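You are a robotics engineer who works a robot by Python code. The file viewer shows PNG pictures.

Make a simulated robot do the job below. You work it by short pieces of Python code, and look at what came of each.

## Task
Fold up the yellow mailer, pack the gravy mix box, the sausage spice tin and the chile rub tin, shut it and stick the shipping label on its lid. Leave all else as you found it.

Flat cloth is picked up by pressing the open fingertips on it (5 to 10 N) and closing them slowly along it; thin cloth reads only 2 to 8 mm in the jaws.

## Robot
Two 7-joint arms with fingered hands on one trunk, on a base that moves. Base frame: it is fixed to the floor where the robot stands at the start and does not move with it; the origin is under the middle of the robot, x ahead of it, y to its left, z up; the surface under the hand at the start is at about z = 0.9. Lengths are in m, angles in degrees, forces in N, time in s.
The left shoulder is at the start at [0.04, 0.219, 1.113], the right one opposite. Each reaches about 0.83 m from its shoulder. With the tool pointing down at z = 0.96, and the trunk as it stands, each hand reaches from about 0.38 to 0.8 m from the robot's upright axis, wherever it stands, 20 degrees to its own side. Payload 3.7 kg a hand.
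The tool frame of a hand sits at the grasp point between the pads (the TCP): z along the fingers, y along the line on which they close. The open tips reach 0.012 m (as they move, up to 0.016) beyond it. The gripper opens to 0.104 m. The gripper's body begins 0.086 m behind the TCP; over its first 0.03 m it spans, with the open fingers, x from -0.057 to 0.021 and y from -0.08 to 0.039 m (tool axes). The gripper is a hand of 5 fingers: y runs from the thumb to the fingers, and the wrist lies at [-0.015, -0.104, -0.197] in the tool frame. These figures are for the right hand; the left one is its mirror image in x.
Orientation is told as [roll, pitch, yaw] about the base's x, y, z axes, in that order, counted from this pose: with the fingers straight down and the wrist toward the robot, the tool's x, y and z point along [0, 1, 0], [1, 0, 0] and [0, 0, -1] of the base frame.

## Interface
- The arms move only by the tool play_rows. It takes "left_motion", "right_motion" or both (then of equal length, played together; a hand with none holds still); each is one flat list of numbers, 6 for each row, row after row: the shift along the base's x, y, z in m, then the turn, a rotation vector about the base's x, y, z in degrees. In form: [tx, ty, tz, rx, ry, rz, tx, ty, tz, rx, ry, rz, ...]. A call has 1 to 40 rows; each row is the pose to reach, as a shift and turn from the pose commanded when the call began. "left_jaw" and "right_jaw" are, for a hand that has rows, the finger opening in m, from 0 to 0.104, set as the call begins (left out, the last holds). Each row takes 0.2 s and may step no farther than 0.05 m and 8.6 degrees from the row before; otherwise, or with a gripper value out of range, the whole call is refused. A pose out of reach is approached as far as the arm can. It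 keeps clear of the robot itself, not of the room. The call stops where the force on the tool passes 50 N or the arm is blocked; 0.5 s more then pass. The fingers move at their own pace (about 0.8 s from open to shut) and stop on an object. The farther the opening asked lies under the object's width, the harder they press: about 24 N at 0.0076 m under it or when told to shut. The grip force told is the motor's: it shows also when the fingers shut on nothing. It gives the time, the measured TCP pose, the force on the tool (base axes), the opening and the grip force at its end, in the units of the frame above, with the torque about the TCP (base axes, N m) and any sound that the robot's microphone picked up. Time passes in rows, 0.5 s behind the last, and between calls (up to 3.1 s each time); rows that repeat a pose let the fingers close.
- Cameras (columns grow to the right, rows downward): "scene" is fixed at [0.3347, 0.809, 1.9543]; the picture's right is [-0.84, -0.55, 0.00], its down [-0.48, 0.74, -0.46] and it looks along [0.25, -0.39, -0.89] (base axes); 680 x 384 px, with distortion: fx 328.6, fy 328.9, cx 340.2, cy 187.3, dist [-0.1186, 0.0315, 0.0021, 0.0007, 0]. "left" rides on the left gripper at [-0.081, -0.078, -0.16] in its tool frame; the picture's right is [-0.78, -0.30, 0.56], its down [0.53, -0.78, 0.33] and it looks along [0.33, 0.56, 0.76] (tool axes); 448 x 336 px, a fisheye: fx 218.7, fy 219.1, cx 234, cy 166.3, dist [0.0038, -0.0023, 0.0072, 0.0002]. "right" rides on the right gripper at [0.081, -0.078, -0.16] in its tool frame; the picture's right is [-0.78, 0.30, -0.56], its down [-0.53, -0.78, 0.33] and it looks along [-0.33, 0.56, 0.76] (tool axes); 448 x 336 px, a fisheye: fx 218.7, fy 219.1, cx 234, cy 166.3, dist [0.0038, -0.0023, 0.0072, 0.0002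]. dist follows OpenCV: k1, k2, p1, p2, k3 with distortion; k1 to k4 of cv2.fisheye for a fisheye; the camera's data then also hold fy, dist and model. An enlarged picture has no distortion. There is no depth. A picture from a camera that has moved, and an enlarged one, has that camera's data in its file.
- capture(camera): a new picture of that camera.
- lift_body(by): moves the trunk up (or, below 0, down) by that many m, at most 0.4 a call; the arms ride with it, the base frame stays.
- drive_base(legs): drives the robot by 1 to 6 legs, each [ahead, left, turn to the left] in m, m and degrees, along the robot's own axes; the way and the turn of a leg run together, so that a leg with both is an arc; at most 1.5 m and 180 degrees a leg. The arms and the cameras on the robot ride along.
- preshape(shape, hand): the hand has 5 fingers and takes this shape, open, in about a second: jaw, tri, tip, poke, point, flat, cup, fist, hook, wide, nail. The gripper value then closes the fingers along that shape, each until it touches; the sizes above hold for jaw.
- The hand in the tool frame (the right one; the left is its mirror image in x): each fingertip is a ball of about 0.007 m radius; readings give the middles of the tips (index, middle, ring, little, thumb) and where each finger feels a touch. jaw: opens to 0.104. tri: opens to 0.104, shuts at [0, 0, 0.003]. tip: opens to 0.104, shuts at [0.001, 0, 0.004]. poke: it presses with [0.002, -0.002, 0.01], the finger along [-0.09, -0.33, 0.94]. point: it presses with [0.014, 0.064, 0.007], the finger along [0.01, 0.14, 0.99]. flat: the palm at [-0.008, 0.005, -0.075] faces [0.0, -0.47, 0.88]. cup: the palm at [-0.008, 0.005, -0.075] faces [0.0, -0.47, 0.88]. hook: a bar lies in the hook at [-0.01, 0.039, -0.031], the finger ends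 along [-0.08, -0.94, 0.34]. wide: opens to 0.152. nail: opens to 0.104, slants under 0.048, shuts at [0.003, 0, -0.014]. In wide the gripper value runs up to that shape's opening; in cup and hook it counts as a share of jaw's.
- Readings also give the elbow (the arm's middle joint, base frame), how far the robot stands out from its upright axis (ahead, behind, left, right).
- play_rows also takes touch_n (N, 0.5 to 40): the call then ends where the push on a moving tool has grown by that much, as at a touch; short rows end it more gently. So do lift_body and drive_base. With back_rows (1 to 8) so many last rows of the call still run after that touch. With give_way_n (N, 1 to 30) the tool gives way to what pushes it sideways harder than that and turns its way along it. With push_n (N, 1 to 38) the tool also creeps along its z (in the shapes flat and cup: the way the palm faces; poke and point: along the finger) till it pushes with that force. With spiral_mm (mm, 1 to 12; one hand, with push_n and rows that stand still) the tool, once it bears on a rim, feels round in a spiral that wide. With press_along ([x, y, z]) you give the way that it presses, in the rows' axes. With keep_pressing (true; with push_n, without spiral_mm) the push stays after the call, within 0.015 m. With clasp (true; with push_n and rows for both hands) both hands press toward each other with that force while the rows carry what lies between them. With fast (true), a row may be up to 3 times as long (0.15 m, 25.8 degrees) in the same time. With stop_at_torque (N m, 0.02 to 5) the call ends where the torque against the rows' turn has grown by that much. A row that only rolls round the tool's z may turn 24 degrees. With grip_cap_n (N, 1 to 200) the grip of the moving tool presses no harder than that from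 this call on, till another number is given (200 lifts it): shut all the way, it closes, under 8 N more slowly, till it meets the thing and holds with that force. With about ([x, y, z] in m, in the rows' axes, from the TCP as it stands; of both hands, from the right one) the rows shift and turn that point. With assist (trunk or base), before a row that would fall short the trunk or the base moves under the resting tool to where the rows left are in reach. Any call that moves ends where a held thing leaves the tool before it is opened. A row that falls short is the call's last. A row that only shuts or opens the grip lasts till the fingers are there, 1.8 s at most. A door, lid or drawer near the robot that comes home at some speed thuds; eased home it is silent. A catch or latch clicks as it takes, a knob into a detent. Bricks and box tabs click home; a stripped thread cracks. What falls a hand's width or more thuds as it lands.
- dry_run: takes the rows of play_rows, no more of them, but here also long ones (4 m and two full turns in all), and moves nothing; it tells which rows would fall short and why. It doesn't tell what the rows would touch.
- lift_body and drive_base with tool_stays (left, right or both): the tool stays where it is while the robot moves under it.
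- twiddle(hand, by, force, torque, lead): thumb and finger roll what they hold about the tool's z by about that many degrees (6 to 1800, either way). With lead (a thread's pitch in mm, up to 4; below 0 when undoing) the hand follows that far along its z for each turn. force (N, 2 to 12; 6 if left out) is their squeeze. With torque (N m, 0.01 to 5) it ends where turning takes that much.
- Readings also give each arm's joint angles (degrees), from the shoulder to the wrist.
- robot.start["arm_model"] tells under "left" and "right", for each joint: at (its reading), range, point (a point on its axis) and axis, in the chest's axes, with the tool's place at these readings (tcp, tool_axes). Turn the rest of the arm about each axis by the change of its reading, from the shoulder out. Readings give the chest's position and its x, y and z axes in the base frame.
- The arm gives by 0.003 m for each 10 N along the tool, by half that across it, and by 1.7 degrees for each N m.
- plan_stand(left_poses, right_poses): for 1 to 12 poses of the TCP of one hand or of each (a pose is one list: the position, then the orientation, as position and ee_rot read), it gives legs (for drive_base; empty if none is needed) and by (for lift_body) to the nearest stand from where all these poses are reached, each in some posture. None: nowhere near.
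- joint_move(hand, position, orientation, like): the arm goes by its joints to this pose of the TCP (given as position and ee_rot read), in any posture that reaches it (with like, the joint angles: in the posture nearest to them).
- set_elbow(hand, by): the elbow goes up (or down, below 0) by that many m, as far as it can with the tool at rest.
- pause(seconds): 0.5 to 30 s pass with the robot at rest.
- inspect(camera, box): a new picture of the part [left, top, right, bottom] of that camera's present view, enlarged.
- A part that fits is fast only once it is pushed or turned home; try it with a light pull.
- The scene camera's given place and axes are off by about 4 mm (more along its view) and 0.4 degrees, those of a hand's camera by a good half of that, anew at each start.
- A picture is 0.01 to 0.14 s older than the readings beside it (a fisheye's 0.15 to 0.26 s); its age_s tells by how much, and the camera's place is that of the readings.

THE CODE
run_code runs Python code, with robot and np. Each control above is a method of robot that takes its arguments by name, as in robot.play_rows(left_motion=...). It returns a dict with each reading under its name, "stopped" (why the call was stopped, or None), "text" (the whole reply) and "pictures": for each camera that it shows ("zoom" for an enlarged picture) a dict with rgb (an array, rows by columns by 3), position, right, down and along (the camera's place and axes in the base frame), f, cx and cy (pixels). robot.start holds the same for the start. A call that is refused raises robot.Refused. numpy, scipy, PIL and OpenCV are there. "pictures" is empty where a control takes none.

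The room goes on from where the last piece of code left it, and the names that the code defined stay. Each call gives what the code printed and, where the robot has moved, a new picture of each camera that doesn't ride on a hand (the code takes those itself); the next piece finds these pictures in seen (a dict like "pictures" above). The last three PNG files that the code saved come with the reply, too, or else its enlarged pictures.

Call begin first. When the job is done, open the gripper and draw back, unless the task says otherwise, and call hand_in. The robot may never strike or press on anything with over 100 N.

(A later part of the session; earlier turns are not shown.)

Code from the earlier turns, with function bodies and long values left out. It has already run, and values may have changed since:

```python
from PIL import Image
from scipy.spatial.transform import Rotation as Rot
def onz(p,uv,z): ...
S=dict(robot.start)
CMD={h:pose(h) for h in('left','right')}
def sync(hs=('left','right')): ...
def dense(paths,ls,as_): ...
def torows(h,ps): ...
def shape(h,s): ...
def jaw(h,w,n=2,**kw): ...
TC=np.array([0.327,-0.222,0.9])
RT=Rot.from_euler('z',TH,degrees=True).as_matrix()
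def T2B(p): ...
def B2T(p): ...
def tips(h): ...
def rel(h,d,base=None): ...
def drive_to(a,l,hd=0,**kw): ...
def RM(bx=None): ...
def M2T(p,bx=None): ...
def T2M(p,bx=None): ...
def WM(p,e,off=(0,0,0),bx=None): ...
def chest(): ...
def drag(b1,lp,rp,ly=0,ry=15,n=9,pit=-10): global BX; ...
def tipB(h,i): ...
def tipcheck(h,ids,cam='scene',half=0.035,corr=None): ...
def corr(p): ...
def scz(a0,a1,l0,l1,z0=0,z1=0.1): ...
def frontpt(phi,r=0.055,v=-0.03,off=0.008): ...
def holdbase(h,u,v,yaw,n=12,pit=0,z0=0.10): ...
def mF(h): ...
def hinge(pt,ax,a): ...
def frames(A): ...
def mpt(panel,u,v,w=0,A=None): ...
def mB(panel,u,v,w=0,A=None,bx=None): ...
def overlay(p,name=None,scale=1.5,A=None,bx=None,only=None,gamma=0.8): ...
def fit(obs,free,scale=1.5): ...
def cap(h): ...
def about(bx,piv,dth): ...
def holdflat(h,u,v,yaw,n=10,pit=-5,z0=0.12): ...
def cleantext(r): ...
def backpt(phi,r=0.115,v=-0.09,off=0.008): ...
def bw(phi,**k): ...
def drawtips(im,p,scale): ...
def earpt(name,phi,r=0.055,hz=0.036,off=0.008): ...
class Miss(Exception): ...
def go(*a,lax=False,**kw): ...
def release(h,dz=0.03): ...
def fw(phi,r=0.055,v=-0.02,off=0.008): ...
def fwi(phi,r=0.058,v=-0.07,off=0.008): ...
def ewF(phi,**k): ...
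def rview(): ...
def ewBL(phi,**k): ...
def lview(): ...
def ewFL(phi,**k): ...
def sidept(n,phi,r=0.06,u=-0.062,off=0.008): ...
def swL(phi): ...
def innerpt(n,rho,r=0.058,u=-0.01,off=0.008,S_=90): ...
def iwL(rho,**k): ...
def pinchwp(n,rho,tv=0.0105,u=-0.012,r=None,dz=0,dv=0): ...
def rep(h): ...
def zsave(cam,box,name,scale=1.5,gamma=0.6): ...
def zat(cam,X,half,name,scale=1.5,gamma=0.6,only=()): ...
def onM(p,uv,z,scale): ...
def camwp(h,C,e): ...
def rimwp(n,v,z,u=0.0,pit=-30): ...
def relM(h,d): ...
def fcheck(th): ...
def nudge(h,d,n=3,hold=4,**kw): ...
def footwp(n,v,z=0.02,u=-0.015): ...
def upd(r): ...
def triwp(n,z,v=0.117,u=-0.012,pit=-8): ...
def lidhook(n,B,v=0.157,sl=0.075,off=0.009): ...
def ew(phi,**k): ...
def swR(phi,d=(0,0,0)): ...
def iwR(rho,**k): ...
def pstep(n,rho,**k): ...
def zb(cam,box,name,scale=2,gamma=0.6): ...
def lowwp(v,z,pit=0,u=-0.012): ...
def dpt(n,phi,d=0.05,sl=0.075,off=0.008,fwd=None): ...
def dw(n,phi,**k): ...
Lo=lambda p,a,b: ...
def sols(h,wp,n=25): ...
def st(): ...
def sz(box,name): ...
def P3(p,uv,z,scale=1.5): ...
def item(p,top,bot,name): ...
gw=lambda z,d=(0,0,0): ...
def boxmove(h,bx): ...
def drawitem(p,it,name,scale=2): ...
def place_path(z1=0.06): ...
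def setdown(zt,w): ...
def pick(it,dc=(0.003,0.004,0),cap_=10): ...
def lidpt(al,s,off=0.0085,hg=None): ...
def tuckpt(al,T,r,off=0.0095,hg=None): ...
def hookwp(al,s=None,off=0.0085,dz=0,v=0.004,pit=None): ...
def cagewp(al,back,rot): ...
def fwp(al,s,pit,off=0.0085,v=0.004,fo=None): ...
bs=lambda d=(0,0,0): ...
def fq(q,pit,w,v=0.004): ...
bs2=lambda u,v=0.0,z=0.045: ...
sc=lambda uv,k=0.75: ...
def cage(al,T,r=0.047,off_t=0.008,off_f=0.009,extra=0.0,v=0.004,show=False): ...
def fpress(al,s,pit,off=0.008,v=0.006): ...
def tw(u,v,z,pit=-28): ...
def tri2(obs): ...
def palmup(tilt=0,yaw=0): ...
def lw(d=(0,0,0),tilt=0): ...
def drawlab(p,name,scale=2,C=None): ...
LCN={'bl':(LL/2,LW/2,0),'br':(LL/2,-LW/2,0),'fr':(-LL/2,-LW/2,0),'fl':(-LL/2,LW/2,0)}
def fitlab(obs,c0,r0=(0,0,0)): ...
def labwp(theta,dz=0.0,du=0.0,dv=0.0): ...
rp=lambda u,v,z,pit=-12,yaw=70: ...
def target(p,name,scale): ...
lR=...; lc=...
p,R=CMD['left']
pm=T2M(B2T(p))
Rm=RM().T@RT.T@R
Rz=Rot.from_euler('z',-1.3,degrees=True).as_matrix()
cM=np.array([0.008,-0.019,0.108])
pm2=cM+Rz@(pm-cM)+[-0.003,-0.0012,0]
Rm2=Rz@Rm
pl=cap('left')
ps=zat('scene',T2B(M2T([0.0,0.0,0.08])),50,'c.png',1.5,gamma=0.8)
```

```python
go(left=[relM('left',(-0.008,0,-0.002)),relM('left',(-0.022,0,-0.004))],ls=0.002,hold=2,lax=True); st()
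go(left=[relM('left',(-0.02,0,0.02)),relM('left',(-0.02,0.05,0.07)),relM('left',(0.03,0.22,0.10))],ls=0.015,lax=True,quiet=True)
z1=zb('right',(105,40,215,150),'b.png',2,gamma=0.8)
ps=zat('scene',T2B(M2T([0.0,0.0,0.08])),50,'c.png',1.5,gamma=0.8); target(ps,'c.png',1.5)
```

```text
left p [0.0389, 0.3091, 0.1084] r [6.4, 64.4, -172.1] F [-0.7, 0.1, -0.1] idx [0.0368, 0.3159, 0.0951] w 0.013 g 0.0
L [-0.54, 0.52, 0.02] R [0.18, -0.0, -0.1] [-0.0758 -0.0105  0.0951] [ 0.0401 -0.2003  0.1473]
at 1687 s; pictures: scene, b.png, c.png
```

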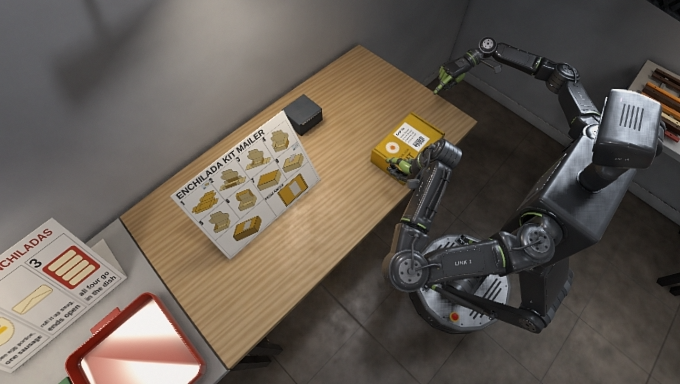

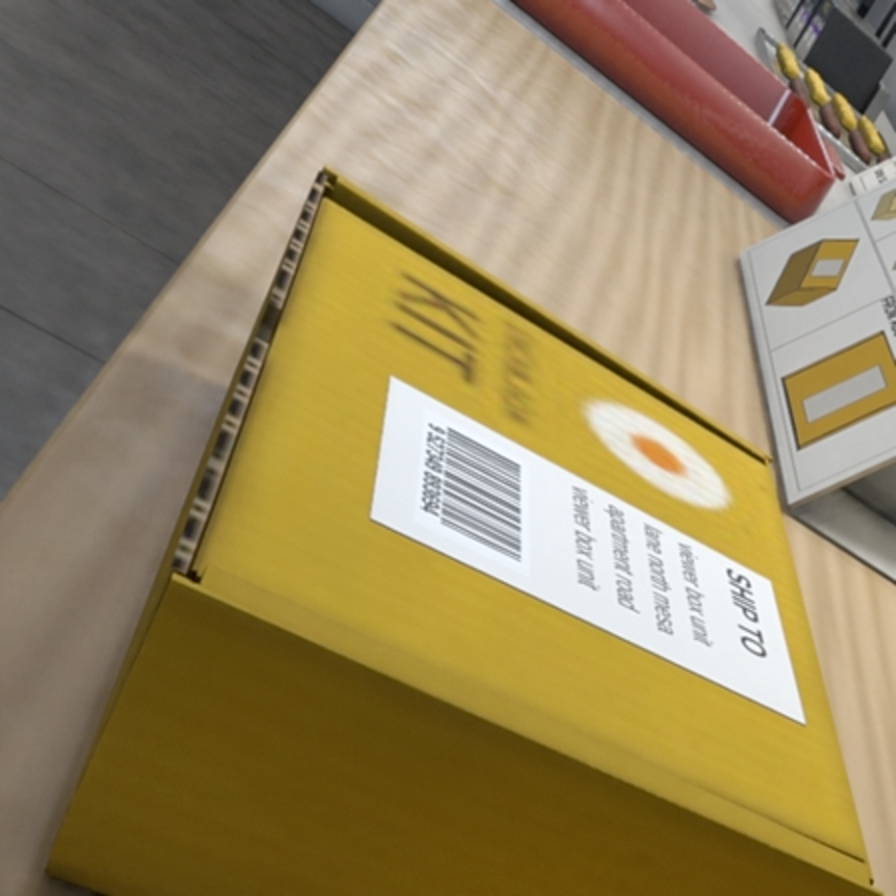

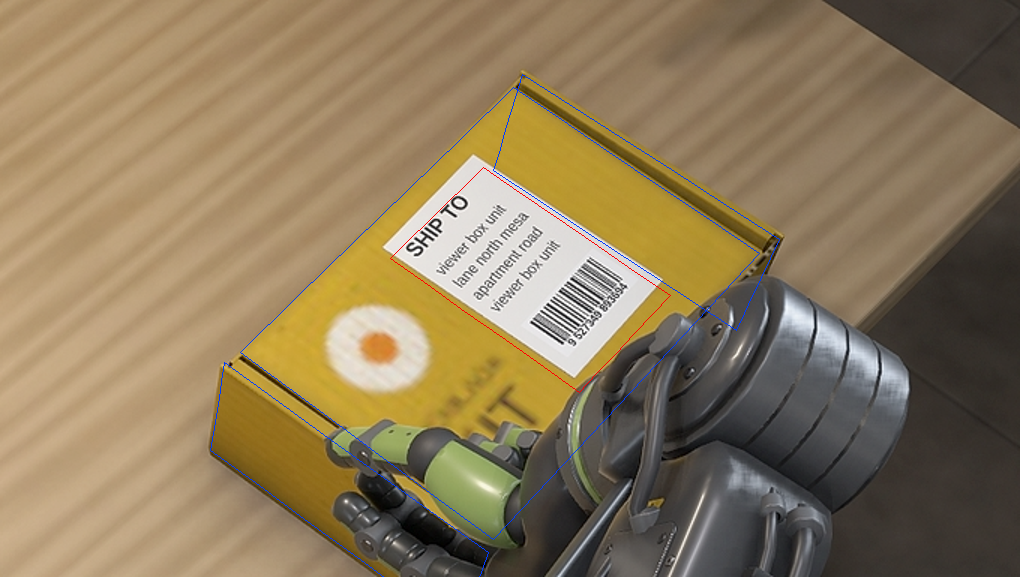

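```python
go(left=[relM('left',(0.03,0.13,0.0))],lax=True,quiet=True)
def labpose(p,uvs,scale=1.5):
    C=np.array([T2M(B2T(onz(p,np.array(uv)/scale-0.5,TC[2]+0.0785+0.0015*s))[0]) for uv,s in zip(uvs,(1,1,-1,-1))]); d=(C[0]+C[1]-C[2]-C[3])/2
    print('centre',C.mean(0).round(4),'yaw',round(np.degrees(np.arctan2(d[1],d[0])),1)); return C.mean(0)
c=labpose(ps,[(383,247),(473,155),(663,281),(574,378)])
def tap(u,v,n=0.8,pit=-30,yaw=60,z0=0.098):
    go(right=[rp(u,v,z0,pit,yaw),rp(u,v,0.09,pit,yaw)],ls=0.015,quiet=True,lax=True)
    r=robot.play_rows(right_motion=torows('right',dense({'right':[rel('right',(0,0,-0.016))]},0.001,7)['right']),touch_n=n); upd(r); sync(['right'])
    print('tap',T2M(tips('right')).round(4)[[0,4]].tolist(),S.get('right_touch'),S['right_contact_force'],bool(r['stopped'])); return r
go(right=[rp(-0.02,-0.08,0.13,-30,60)],quiet=True,lax=True)
tap(-0.025,c[1]+0.002)
go(right=[relM('right',(-0.007,0,0))],ls=0.0015,hold=2,lax=True,quiet=True); st()
go(right=[relM('right',(0,0,0.01)),rp(-0.02,-0.12,0.13,-30,60)],ls=0.01,quiet=True,lax=True)
ps=zat('scene',T2B(M2T([0.0,0.0,0.08])),50,'c.png',1.5,gamma=0.8); target(ps,'c.png',1.5)
```

```text
centre [ 0.0071 -0.0231  0.0785] yaw 1.0
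tap [[-0.023, -0.0201, 0.0873], [-0.0468, -0.054, 0.0965]] [None, None, None, None, [0.0154, 0.0051, -0.0199]] [-0.3, 0.2, 1.4] True
L [0.1, -0.24, 0.25] R [1.06, 0.03, 2.76] [-0.0144  0.34    0.1957] [-0.0311 -0.021   0.0886]
at 1698 s; pictures: scene, c.png
```

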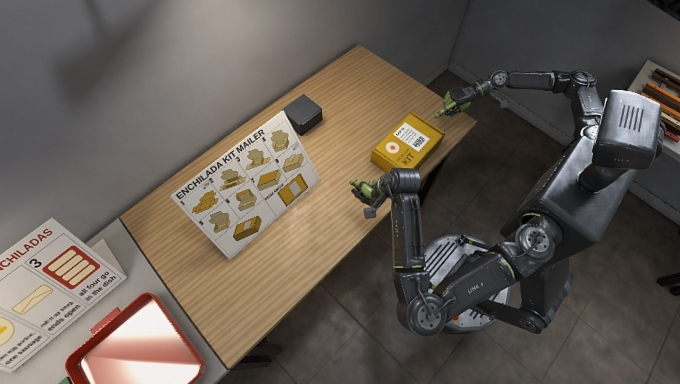

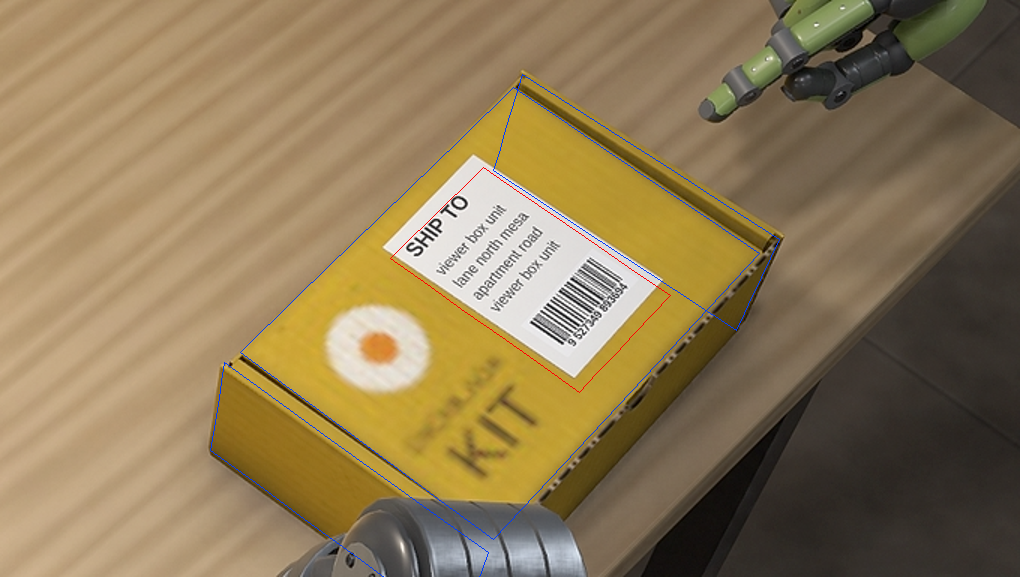

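```python
go(right=[rp(-0.02,-0.06,0.125,-12,60)],quiet=True,lax=True)
r=tap(-0.025,-0.022,pit=-12)
go(right=[relM('right',(-0.007,0.002,0))],ls=0.0015,hold=2,lax=True,quiet=True); st(); print(S.get('right_touch'))
go(right=[relM('right',(0,0,0.01)),rp(-0.02,-0.13,0.13,-12,60)],ls=0.01,quiet=True,lax=True)
ps=zat('scene',T2B(M2T([0.0,0.0,0.08])),50,'c.png',1.5,gamma=0.8); target(ps,'c.png',1.5)
```

```text
tap [[-0.0282, -0.0222, 0.0843], [-0.0496, -0.0521, 0.1035]] None [-0.3, -0.9, 0.6] True
L [-0.27, -0.36, 0.13] R [-0.15, 0.28, 0.18] [-0.0138  0.3408  0.1962] [-0.0358 -0.0226  0.084 ]
None
at 1708 s; pictures: scene, c.png
```

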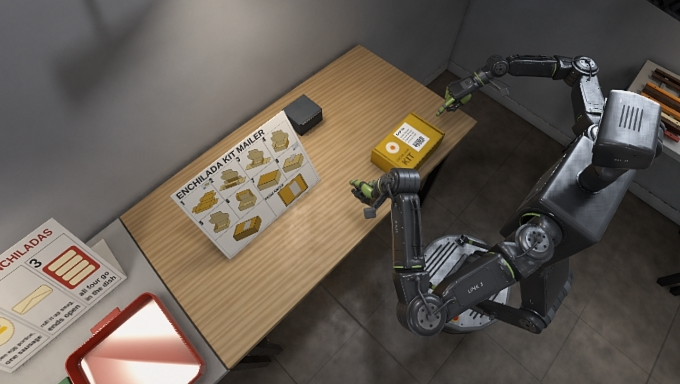

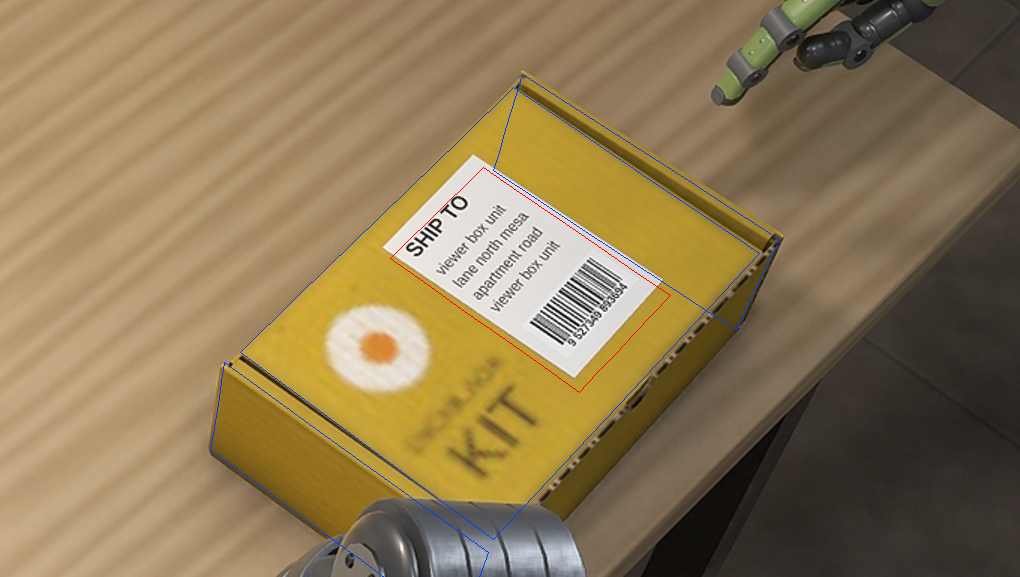

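```python
go(right=[rp(-0.02,-0.05,0.12,-12,60)],quiet=True,lax=True)
r=tap(-0.022,-0.021,n=1.8,pit=-12)
go(right=[relM('right',(-0.007,0.002,-0.0002))],ls=0.0015,hold=2,lax=True,quiet=True); st(); print(S.get('right_touch'))
go(right=[relM('right',(0,0,0.01)),rp(-0.02,-0.13,0.13,-12,60)],ls=0.01,quiet=True,lax=True)
ps=zat('scene',T2B(M2T([0.0,0.0,0.08])),50,'c.png',1.5,gamma=0.8); target(ps,'c.png',1.5)
```

```text
tap [[-0.0232, -0.0233, 0.0834], [-0.0466, -0.0522, 0.1026]] [[0.0145, 0.0627, 0.0061], None, None, None, None] [-0.3, -0.1, 1.0] True
L [0.35, 0.46, -0.02] R [0.7, 0.03, 1.25] [-0.0139  0.3408  0.1962] [-0.029  -0.0213  0.0837]
[[0.0144, 0.0619, 0.0053], None, None, None, None]
at 1717 s; pictures: scene, c.png
```

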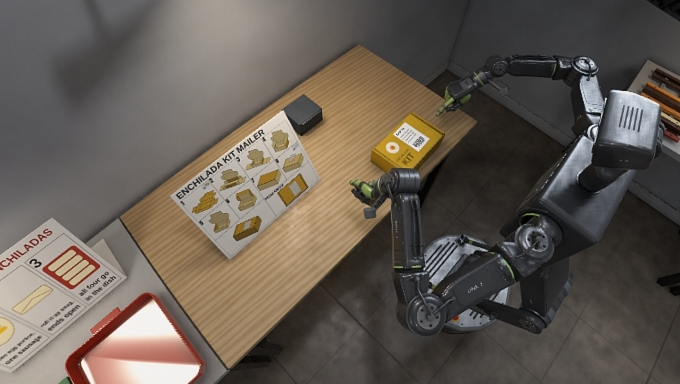

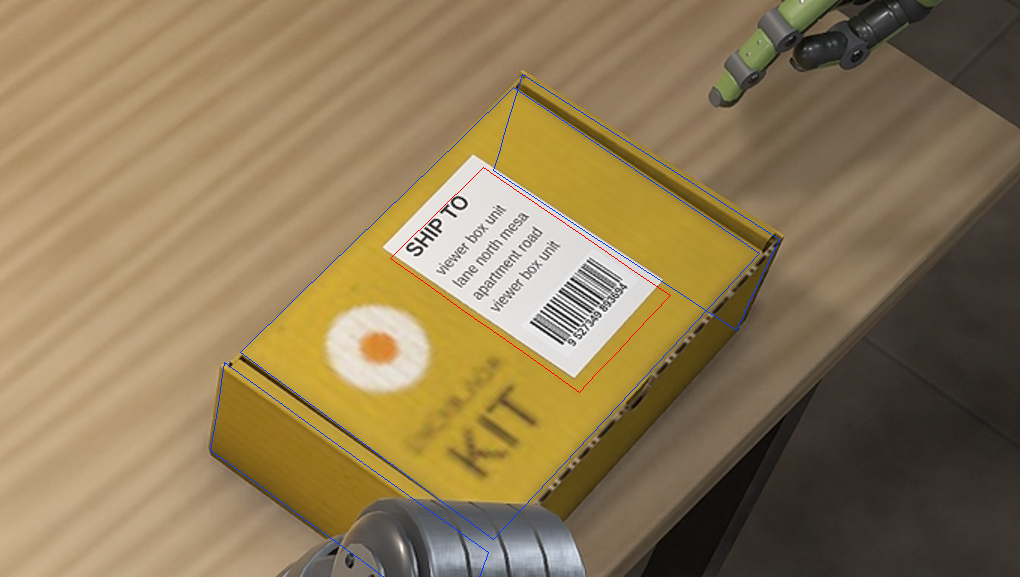

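```python
def spot(u,v,n=8):
    z=0.0834+(u+0.023)*0.028
    go(right=[rp(u,v,z+0.012,-8,60),rp(u,v,z+0.002,-8,60)],ls=0.02,quiet=True,lax=True)
    r=go(right=[(None,None)]*13,push_n=n,press_along=[0,0,-1],quiet=True,lax=True)
    t=T2M(tips('right')[0]).round(4); print((u,v),t.tolist(),mF('right'),S['right_contact_force'],[i for i,x in enumerate(S.get('right_touch') or []) if x],[l for l in r['text'].split('\n') if 'heard' in l])
    upd(robot.play_rows(right_motion=[0,0,0.007,0,0,0,0,0,0.014,0,0,0])); sync(['right'])
go(right=[rp(0.007,-0.03,0.115,-8,60)],quiet=True,lax=True)
for u,v in ((0.007,-0.021),(0.032,-0.021),(-0.018,-0.021)): spot(u,v)
ps=zat('scene',T2B(M2T([0.0,0.0,0.08])),50,'c.png',1.5,gamma=0.8); target(ps,'c.png',1.5)
```

```text
(0.007, -0.021) [0.0059, -0.0215, 0.0815] [-1.41, -1.86, 6.55] [-2.4, -2.8, 7.7] [0] []
(0.032, -0.021) [0.0331, -0.0233, 0.0832] [-1.66, -1.42, 6.48] [-1.6, 0.6, 7.6] [0] []
(-0.018, -0.021) [-0.0189, -0.0191, 0.0833] [-0.69, -1.15, 6.74] [-1.6, 0.1, 7.4] [0] []
at 1732 s; pictures: scene, c.png
```

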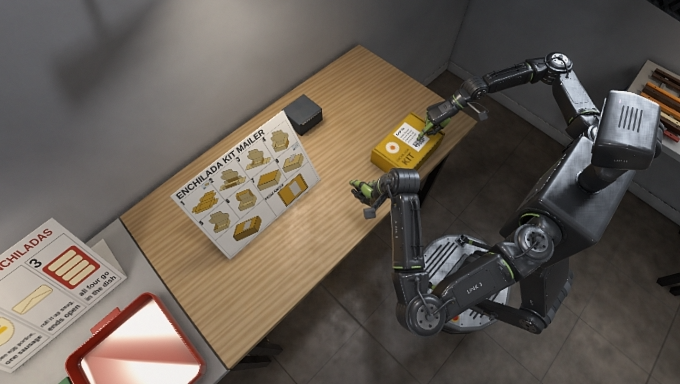

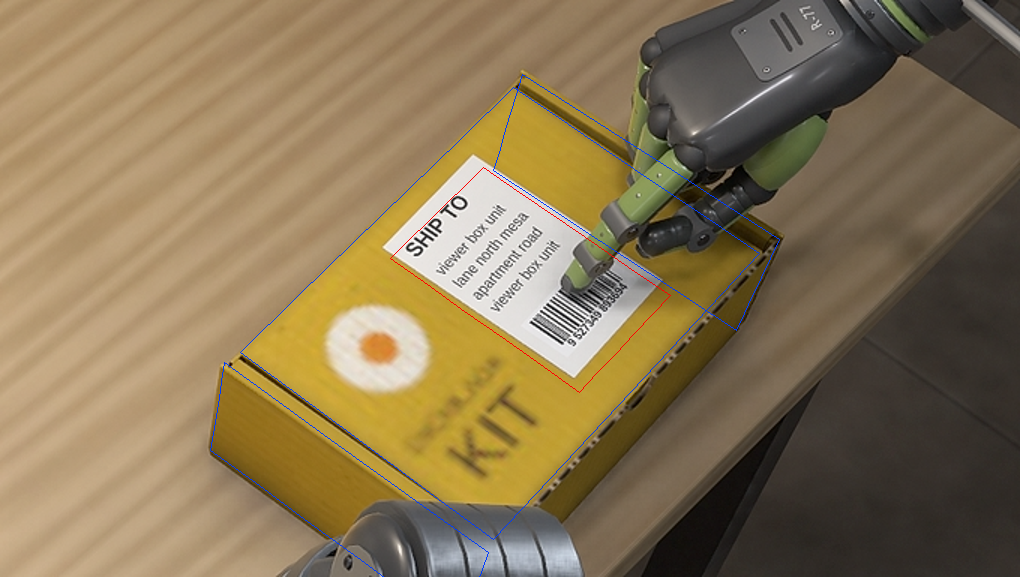

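```python
for u,v in ((-0.039,-0.021),(-0.039,0.005),(-0.008,0.005),(0.023,0.005),(0.053,0.005),(0.053,-0.021),(0.053,-0.048),(0.023,-0.048),(-0.008,-0.048),(-0.039,-0.048)): spot(u,v,9)
spot(0.007,-0.021,12)
go(right=[rp(0.0,-0.06,0.13,-12,60),rp(-0.02,-0.20,0.15,-25,70)],quiet=True,lax=True)
ps=zat('scene',T2B(M2T([0.0,0.0,0.08])),50,'c.png',1.5,gamma=0.8); target(ps,'c.png',1.5)
pr=cap('right'); overlay(pr,'b.png',2,only=[])
```

```text
(-0.039, -0.021) [-0.0386, -0.0228, 0.0824] [-0.85, -1.62, 7.66] [-1.4, -0.8, 8.9] [0] []
(-0.039, 0.005) [-0.0387, 0.0038, 0.0819] [-1.5, -2.07, 7.27] [-2.6, -1.6, 8.8] [0] []
(-0.008, 0.005) [-0.0097, 0.0052, 0.0825] [-0.97, -2.46, 7.44] [-2.1, -2.8, 9.5] [0] []
(0.023, 0.005) [0.0232, 0.0067, 0.0832] [-0.65, -1.21, 7.51] [-1.9, -1.2, 9.5] [0] []
(0.053, 0.005) [0.0532, 0.0042, 0.0829] [-1.22, -1.35, 7.18] [-2.0, -1.6, 9.5] [0] []
(0.053, -0.021) [0.0507, -0.0213, 0.0852] [-0.86, -1.59, 7.25] [-2.1, -2.1, 9.1] [0] []
(0.053, -0.048) [0.0515, -0.0493, 0.0848] [-0.98, -1.4, 7.28] [-0.9, -2.0, 7.9] [0] []
(0.023, -0.048) [0.0212, -0.0509, 0.0847] [-1.38, -2.36, 7.22] [-1.6, -2.6, 7.8] [0] []
(-0.008, -0.048) [-0.0076, -0.0493, 0.0836] [-1.85, -2.12, 7.39] [-2.1, -1.5, 8.2] [0] []
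(-0.039, -0.048) [-0.0393, -0.0484, 0.0799] [-1.46, -0.96, 7.2] [-1.0, -0.9, 9.8] [0] []
(0.007, -0.021) [0.0075, -0.0219, 0.0831] [-1.29, -2.62, 10.05] [-2.1, -1.9, 13.0] [0] []
at 1789 s; pictures: scene, c.png, b.png
```

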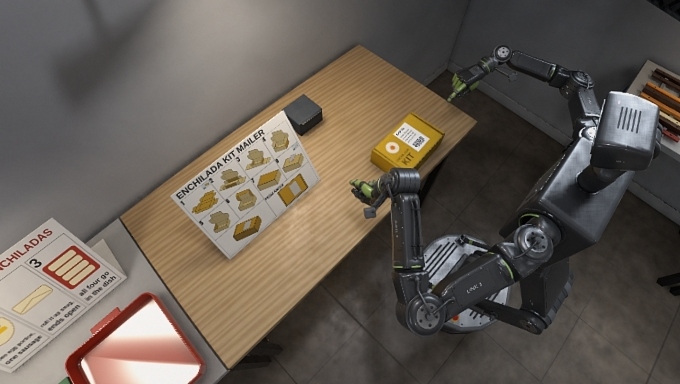

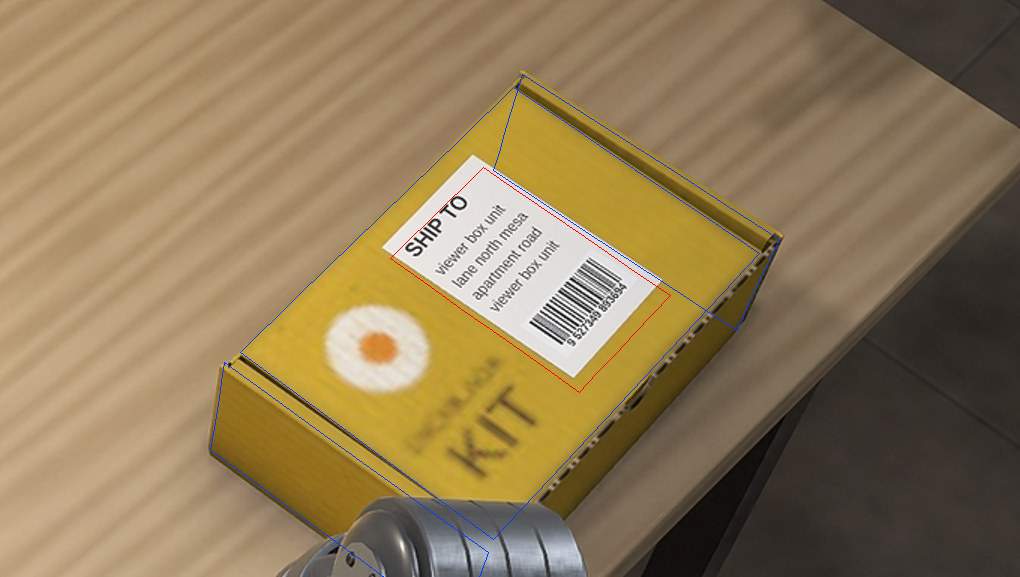

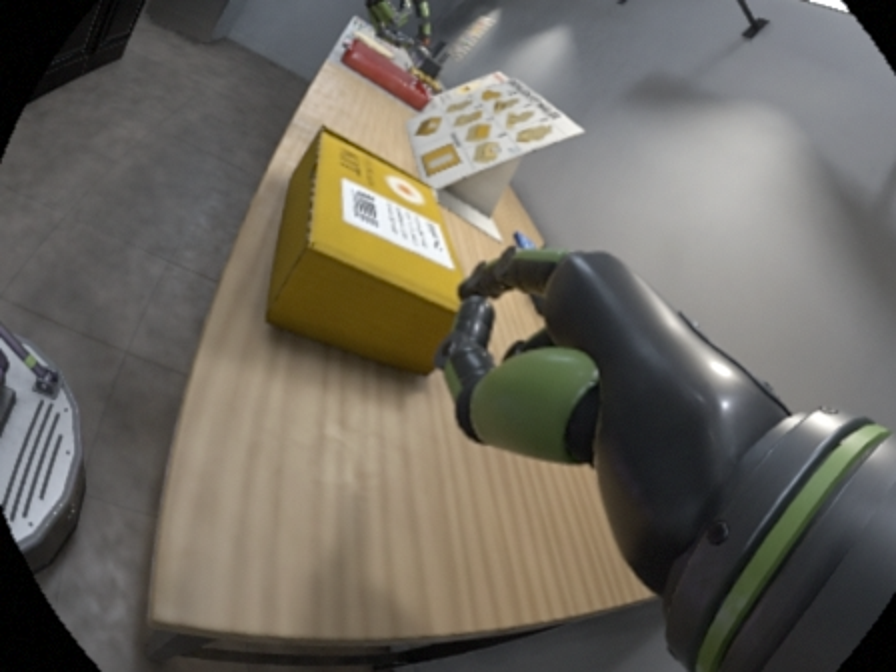

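```python
z1=zb('right',(125,55,245,195),'b.png',2,gamma=0.8)
go(right=[rp(-0.04,-0.28,0.22,-25,55)],quiet=True,lax=True)
shape('right','jaw'); shape('left','jaw')
go(left=[(None,None)]*5,right=[(None,None)]*5,left_jaw=0.104,right_jaw=0.104,quiet=True,lax=True)
drive_to(-0.60,0.33,-0.3)
upd(robot.pause(seconds=30))
ps=zat('scene',T2B(M2T([0.0,0.0,0.06])),50,'c.png',1.5,gamma=0.8)
a=robot.start['pictures']['scene']['rgb']; b=robot.capture(camera='scene')['pictures']['scene']['rgb']
Image.fromarray(np.vstack([a,b])).resize((1020,1152),Image.BICUBIC).save('a.png')
print(S['left_gripper_width'],S['right_gripper_width'])
```

```text
base [-0.604  0.333 -0.5  ] None
0.1014 0.0959
at 1827 s; pictures: scene, b.png, c.png, a.png
```

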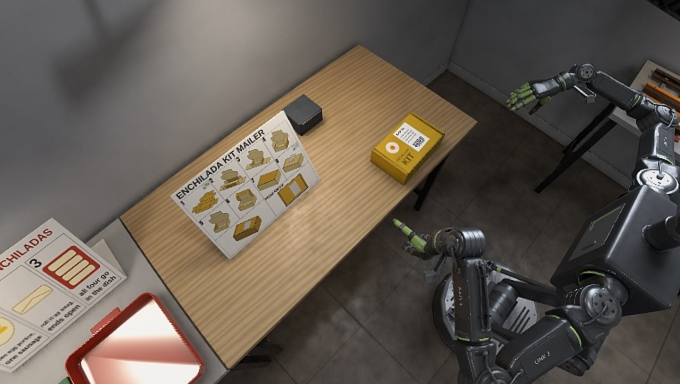

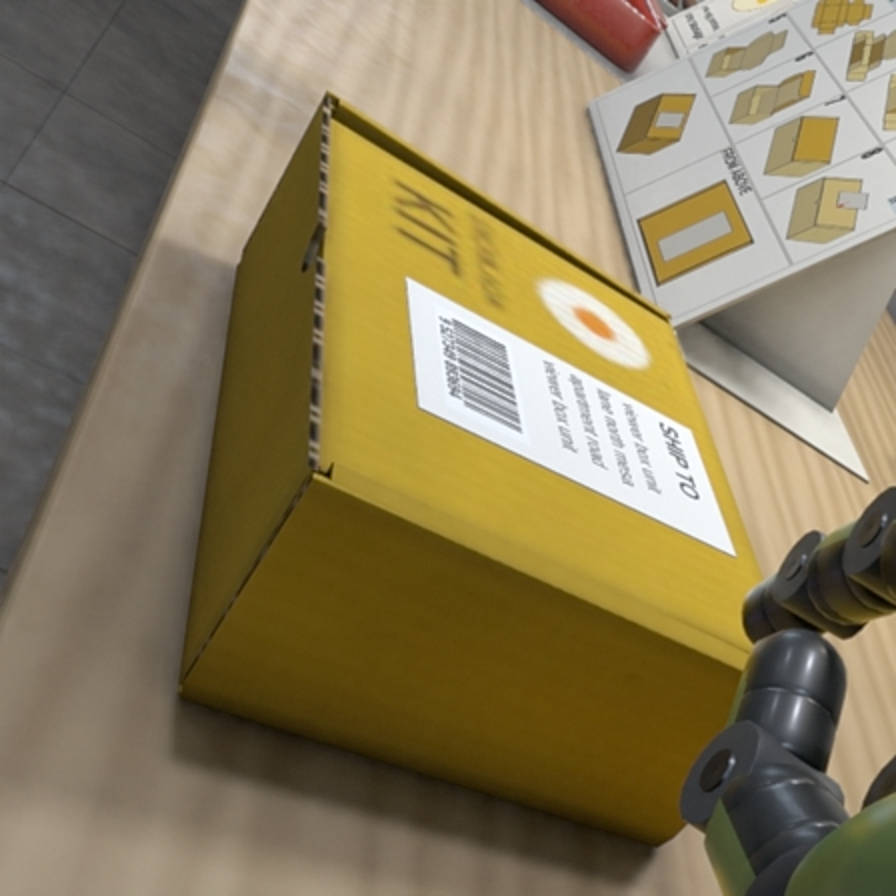

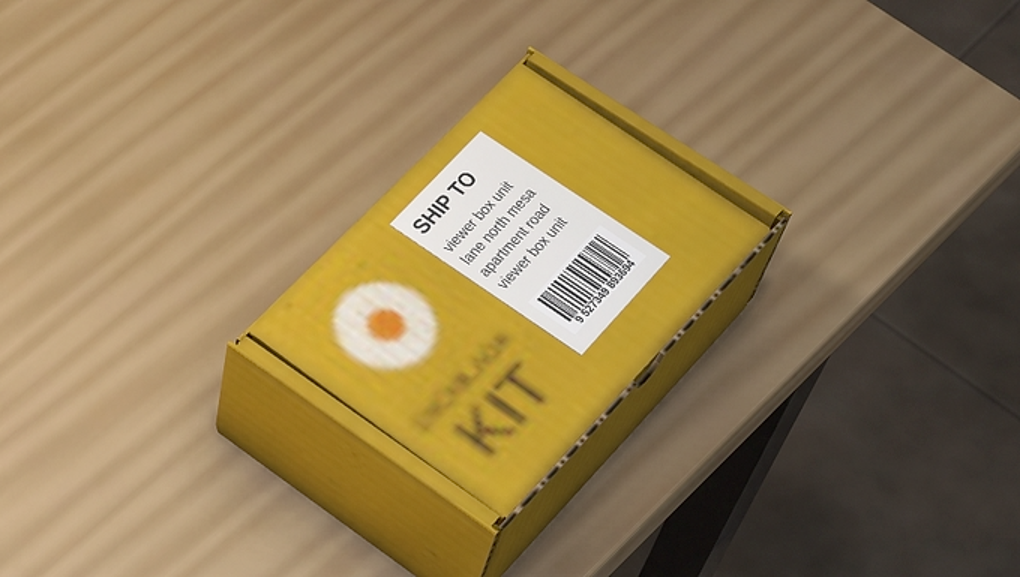

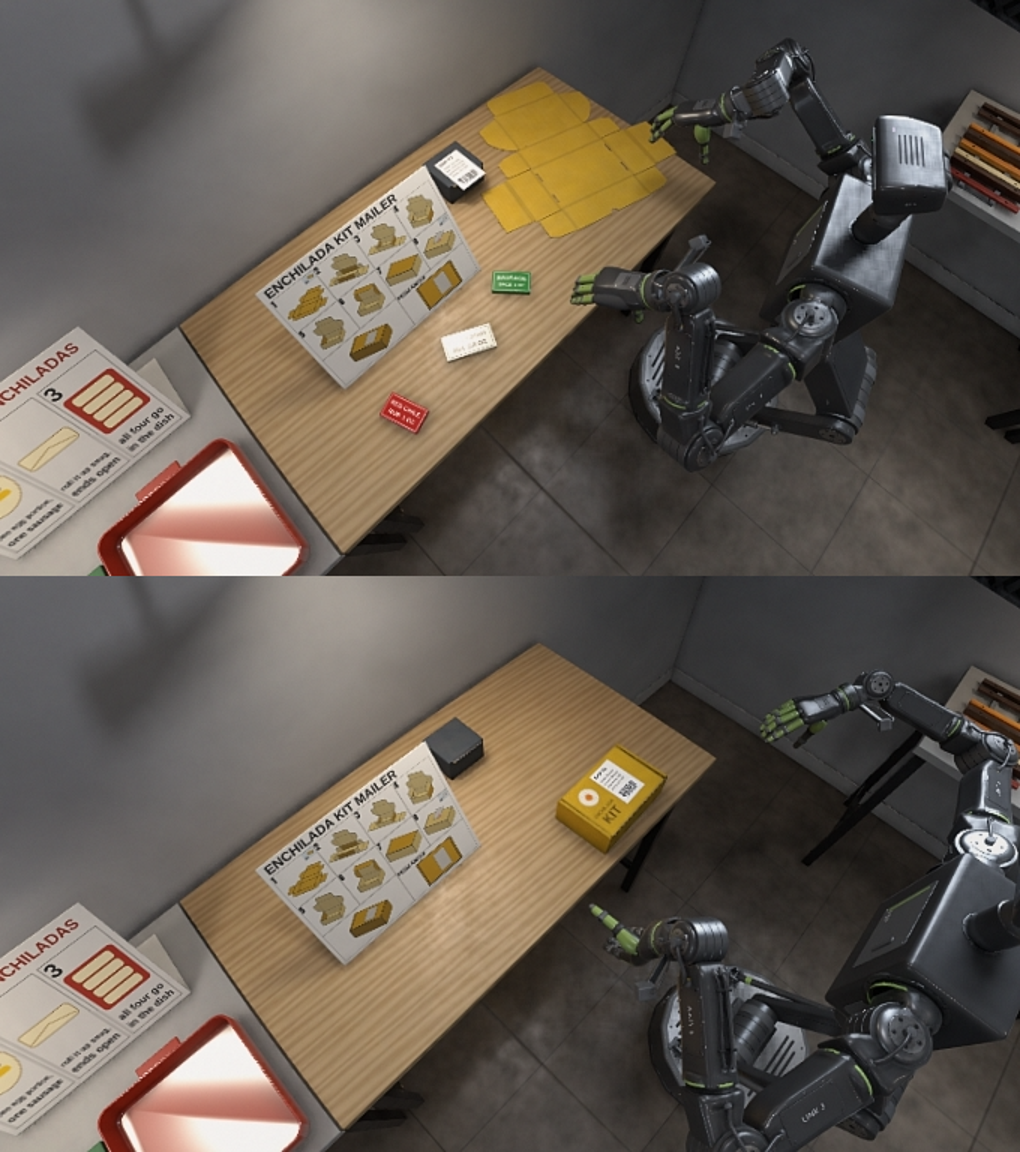

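```python
from PIL import Image
r = robot.capture(camera="scene")
p = r["pictures"]["scene"]
Image.fromarray(np.asarray(p["rgb"]).astype(np.uint8)).resize((1360,768)).save("final_scene.png")
print(r["text"][:1200])
```

```text
taken
at 1829 s; pictures: final_scene.png
```

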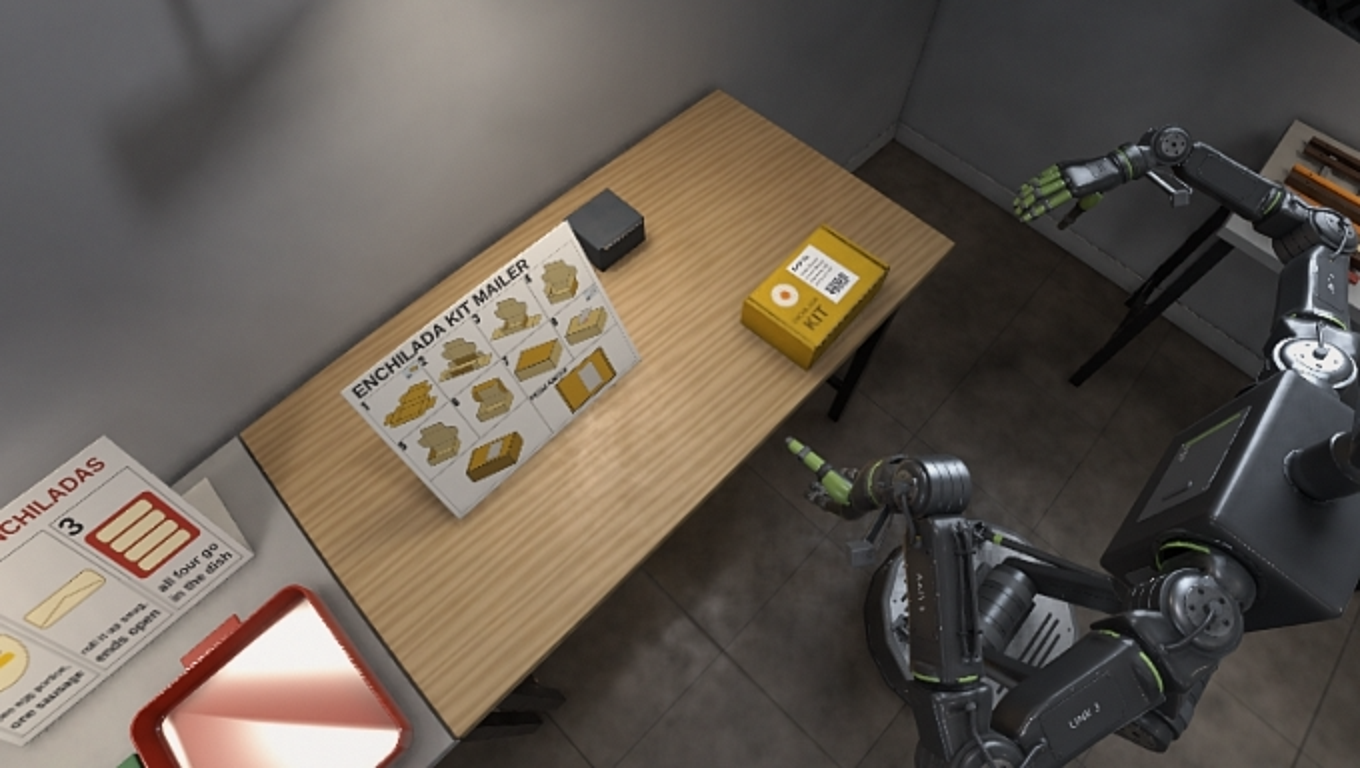

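Request:
hand_in()

```text
Handed in.
```

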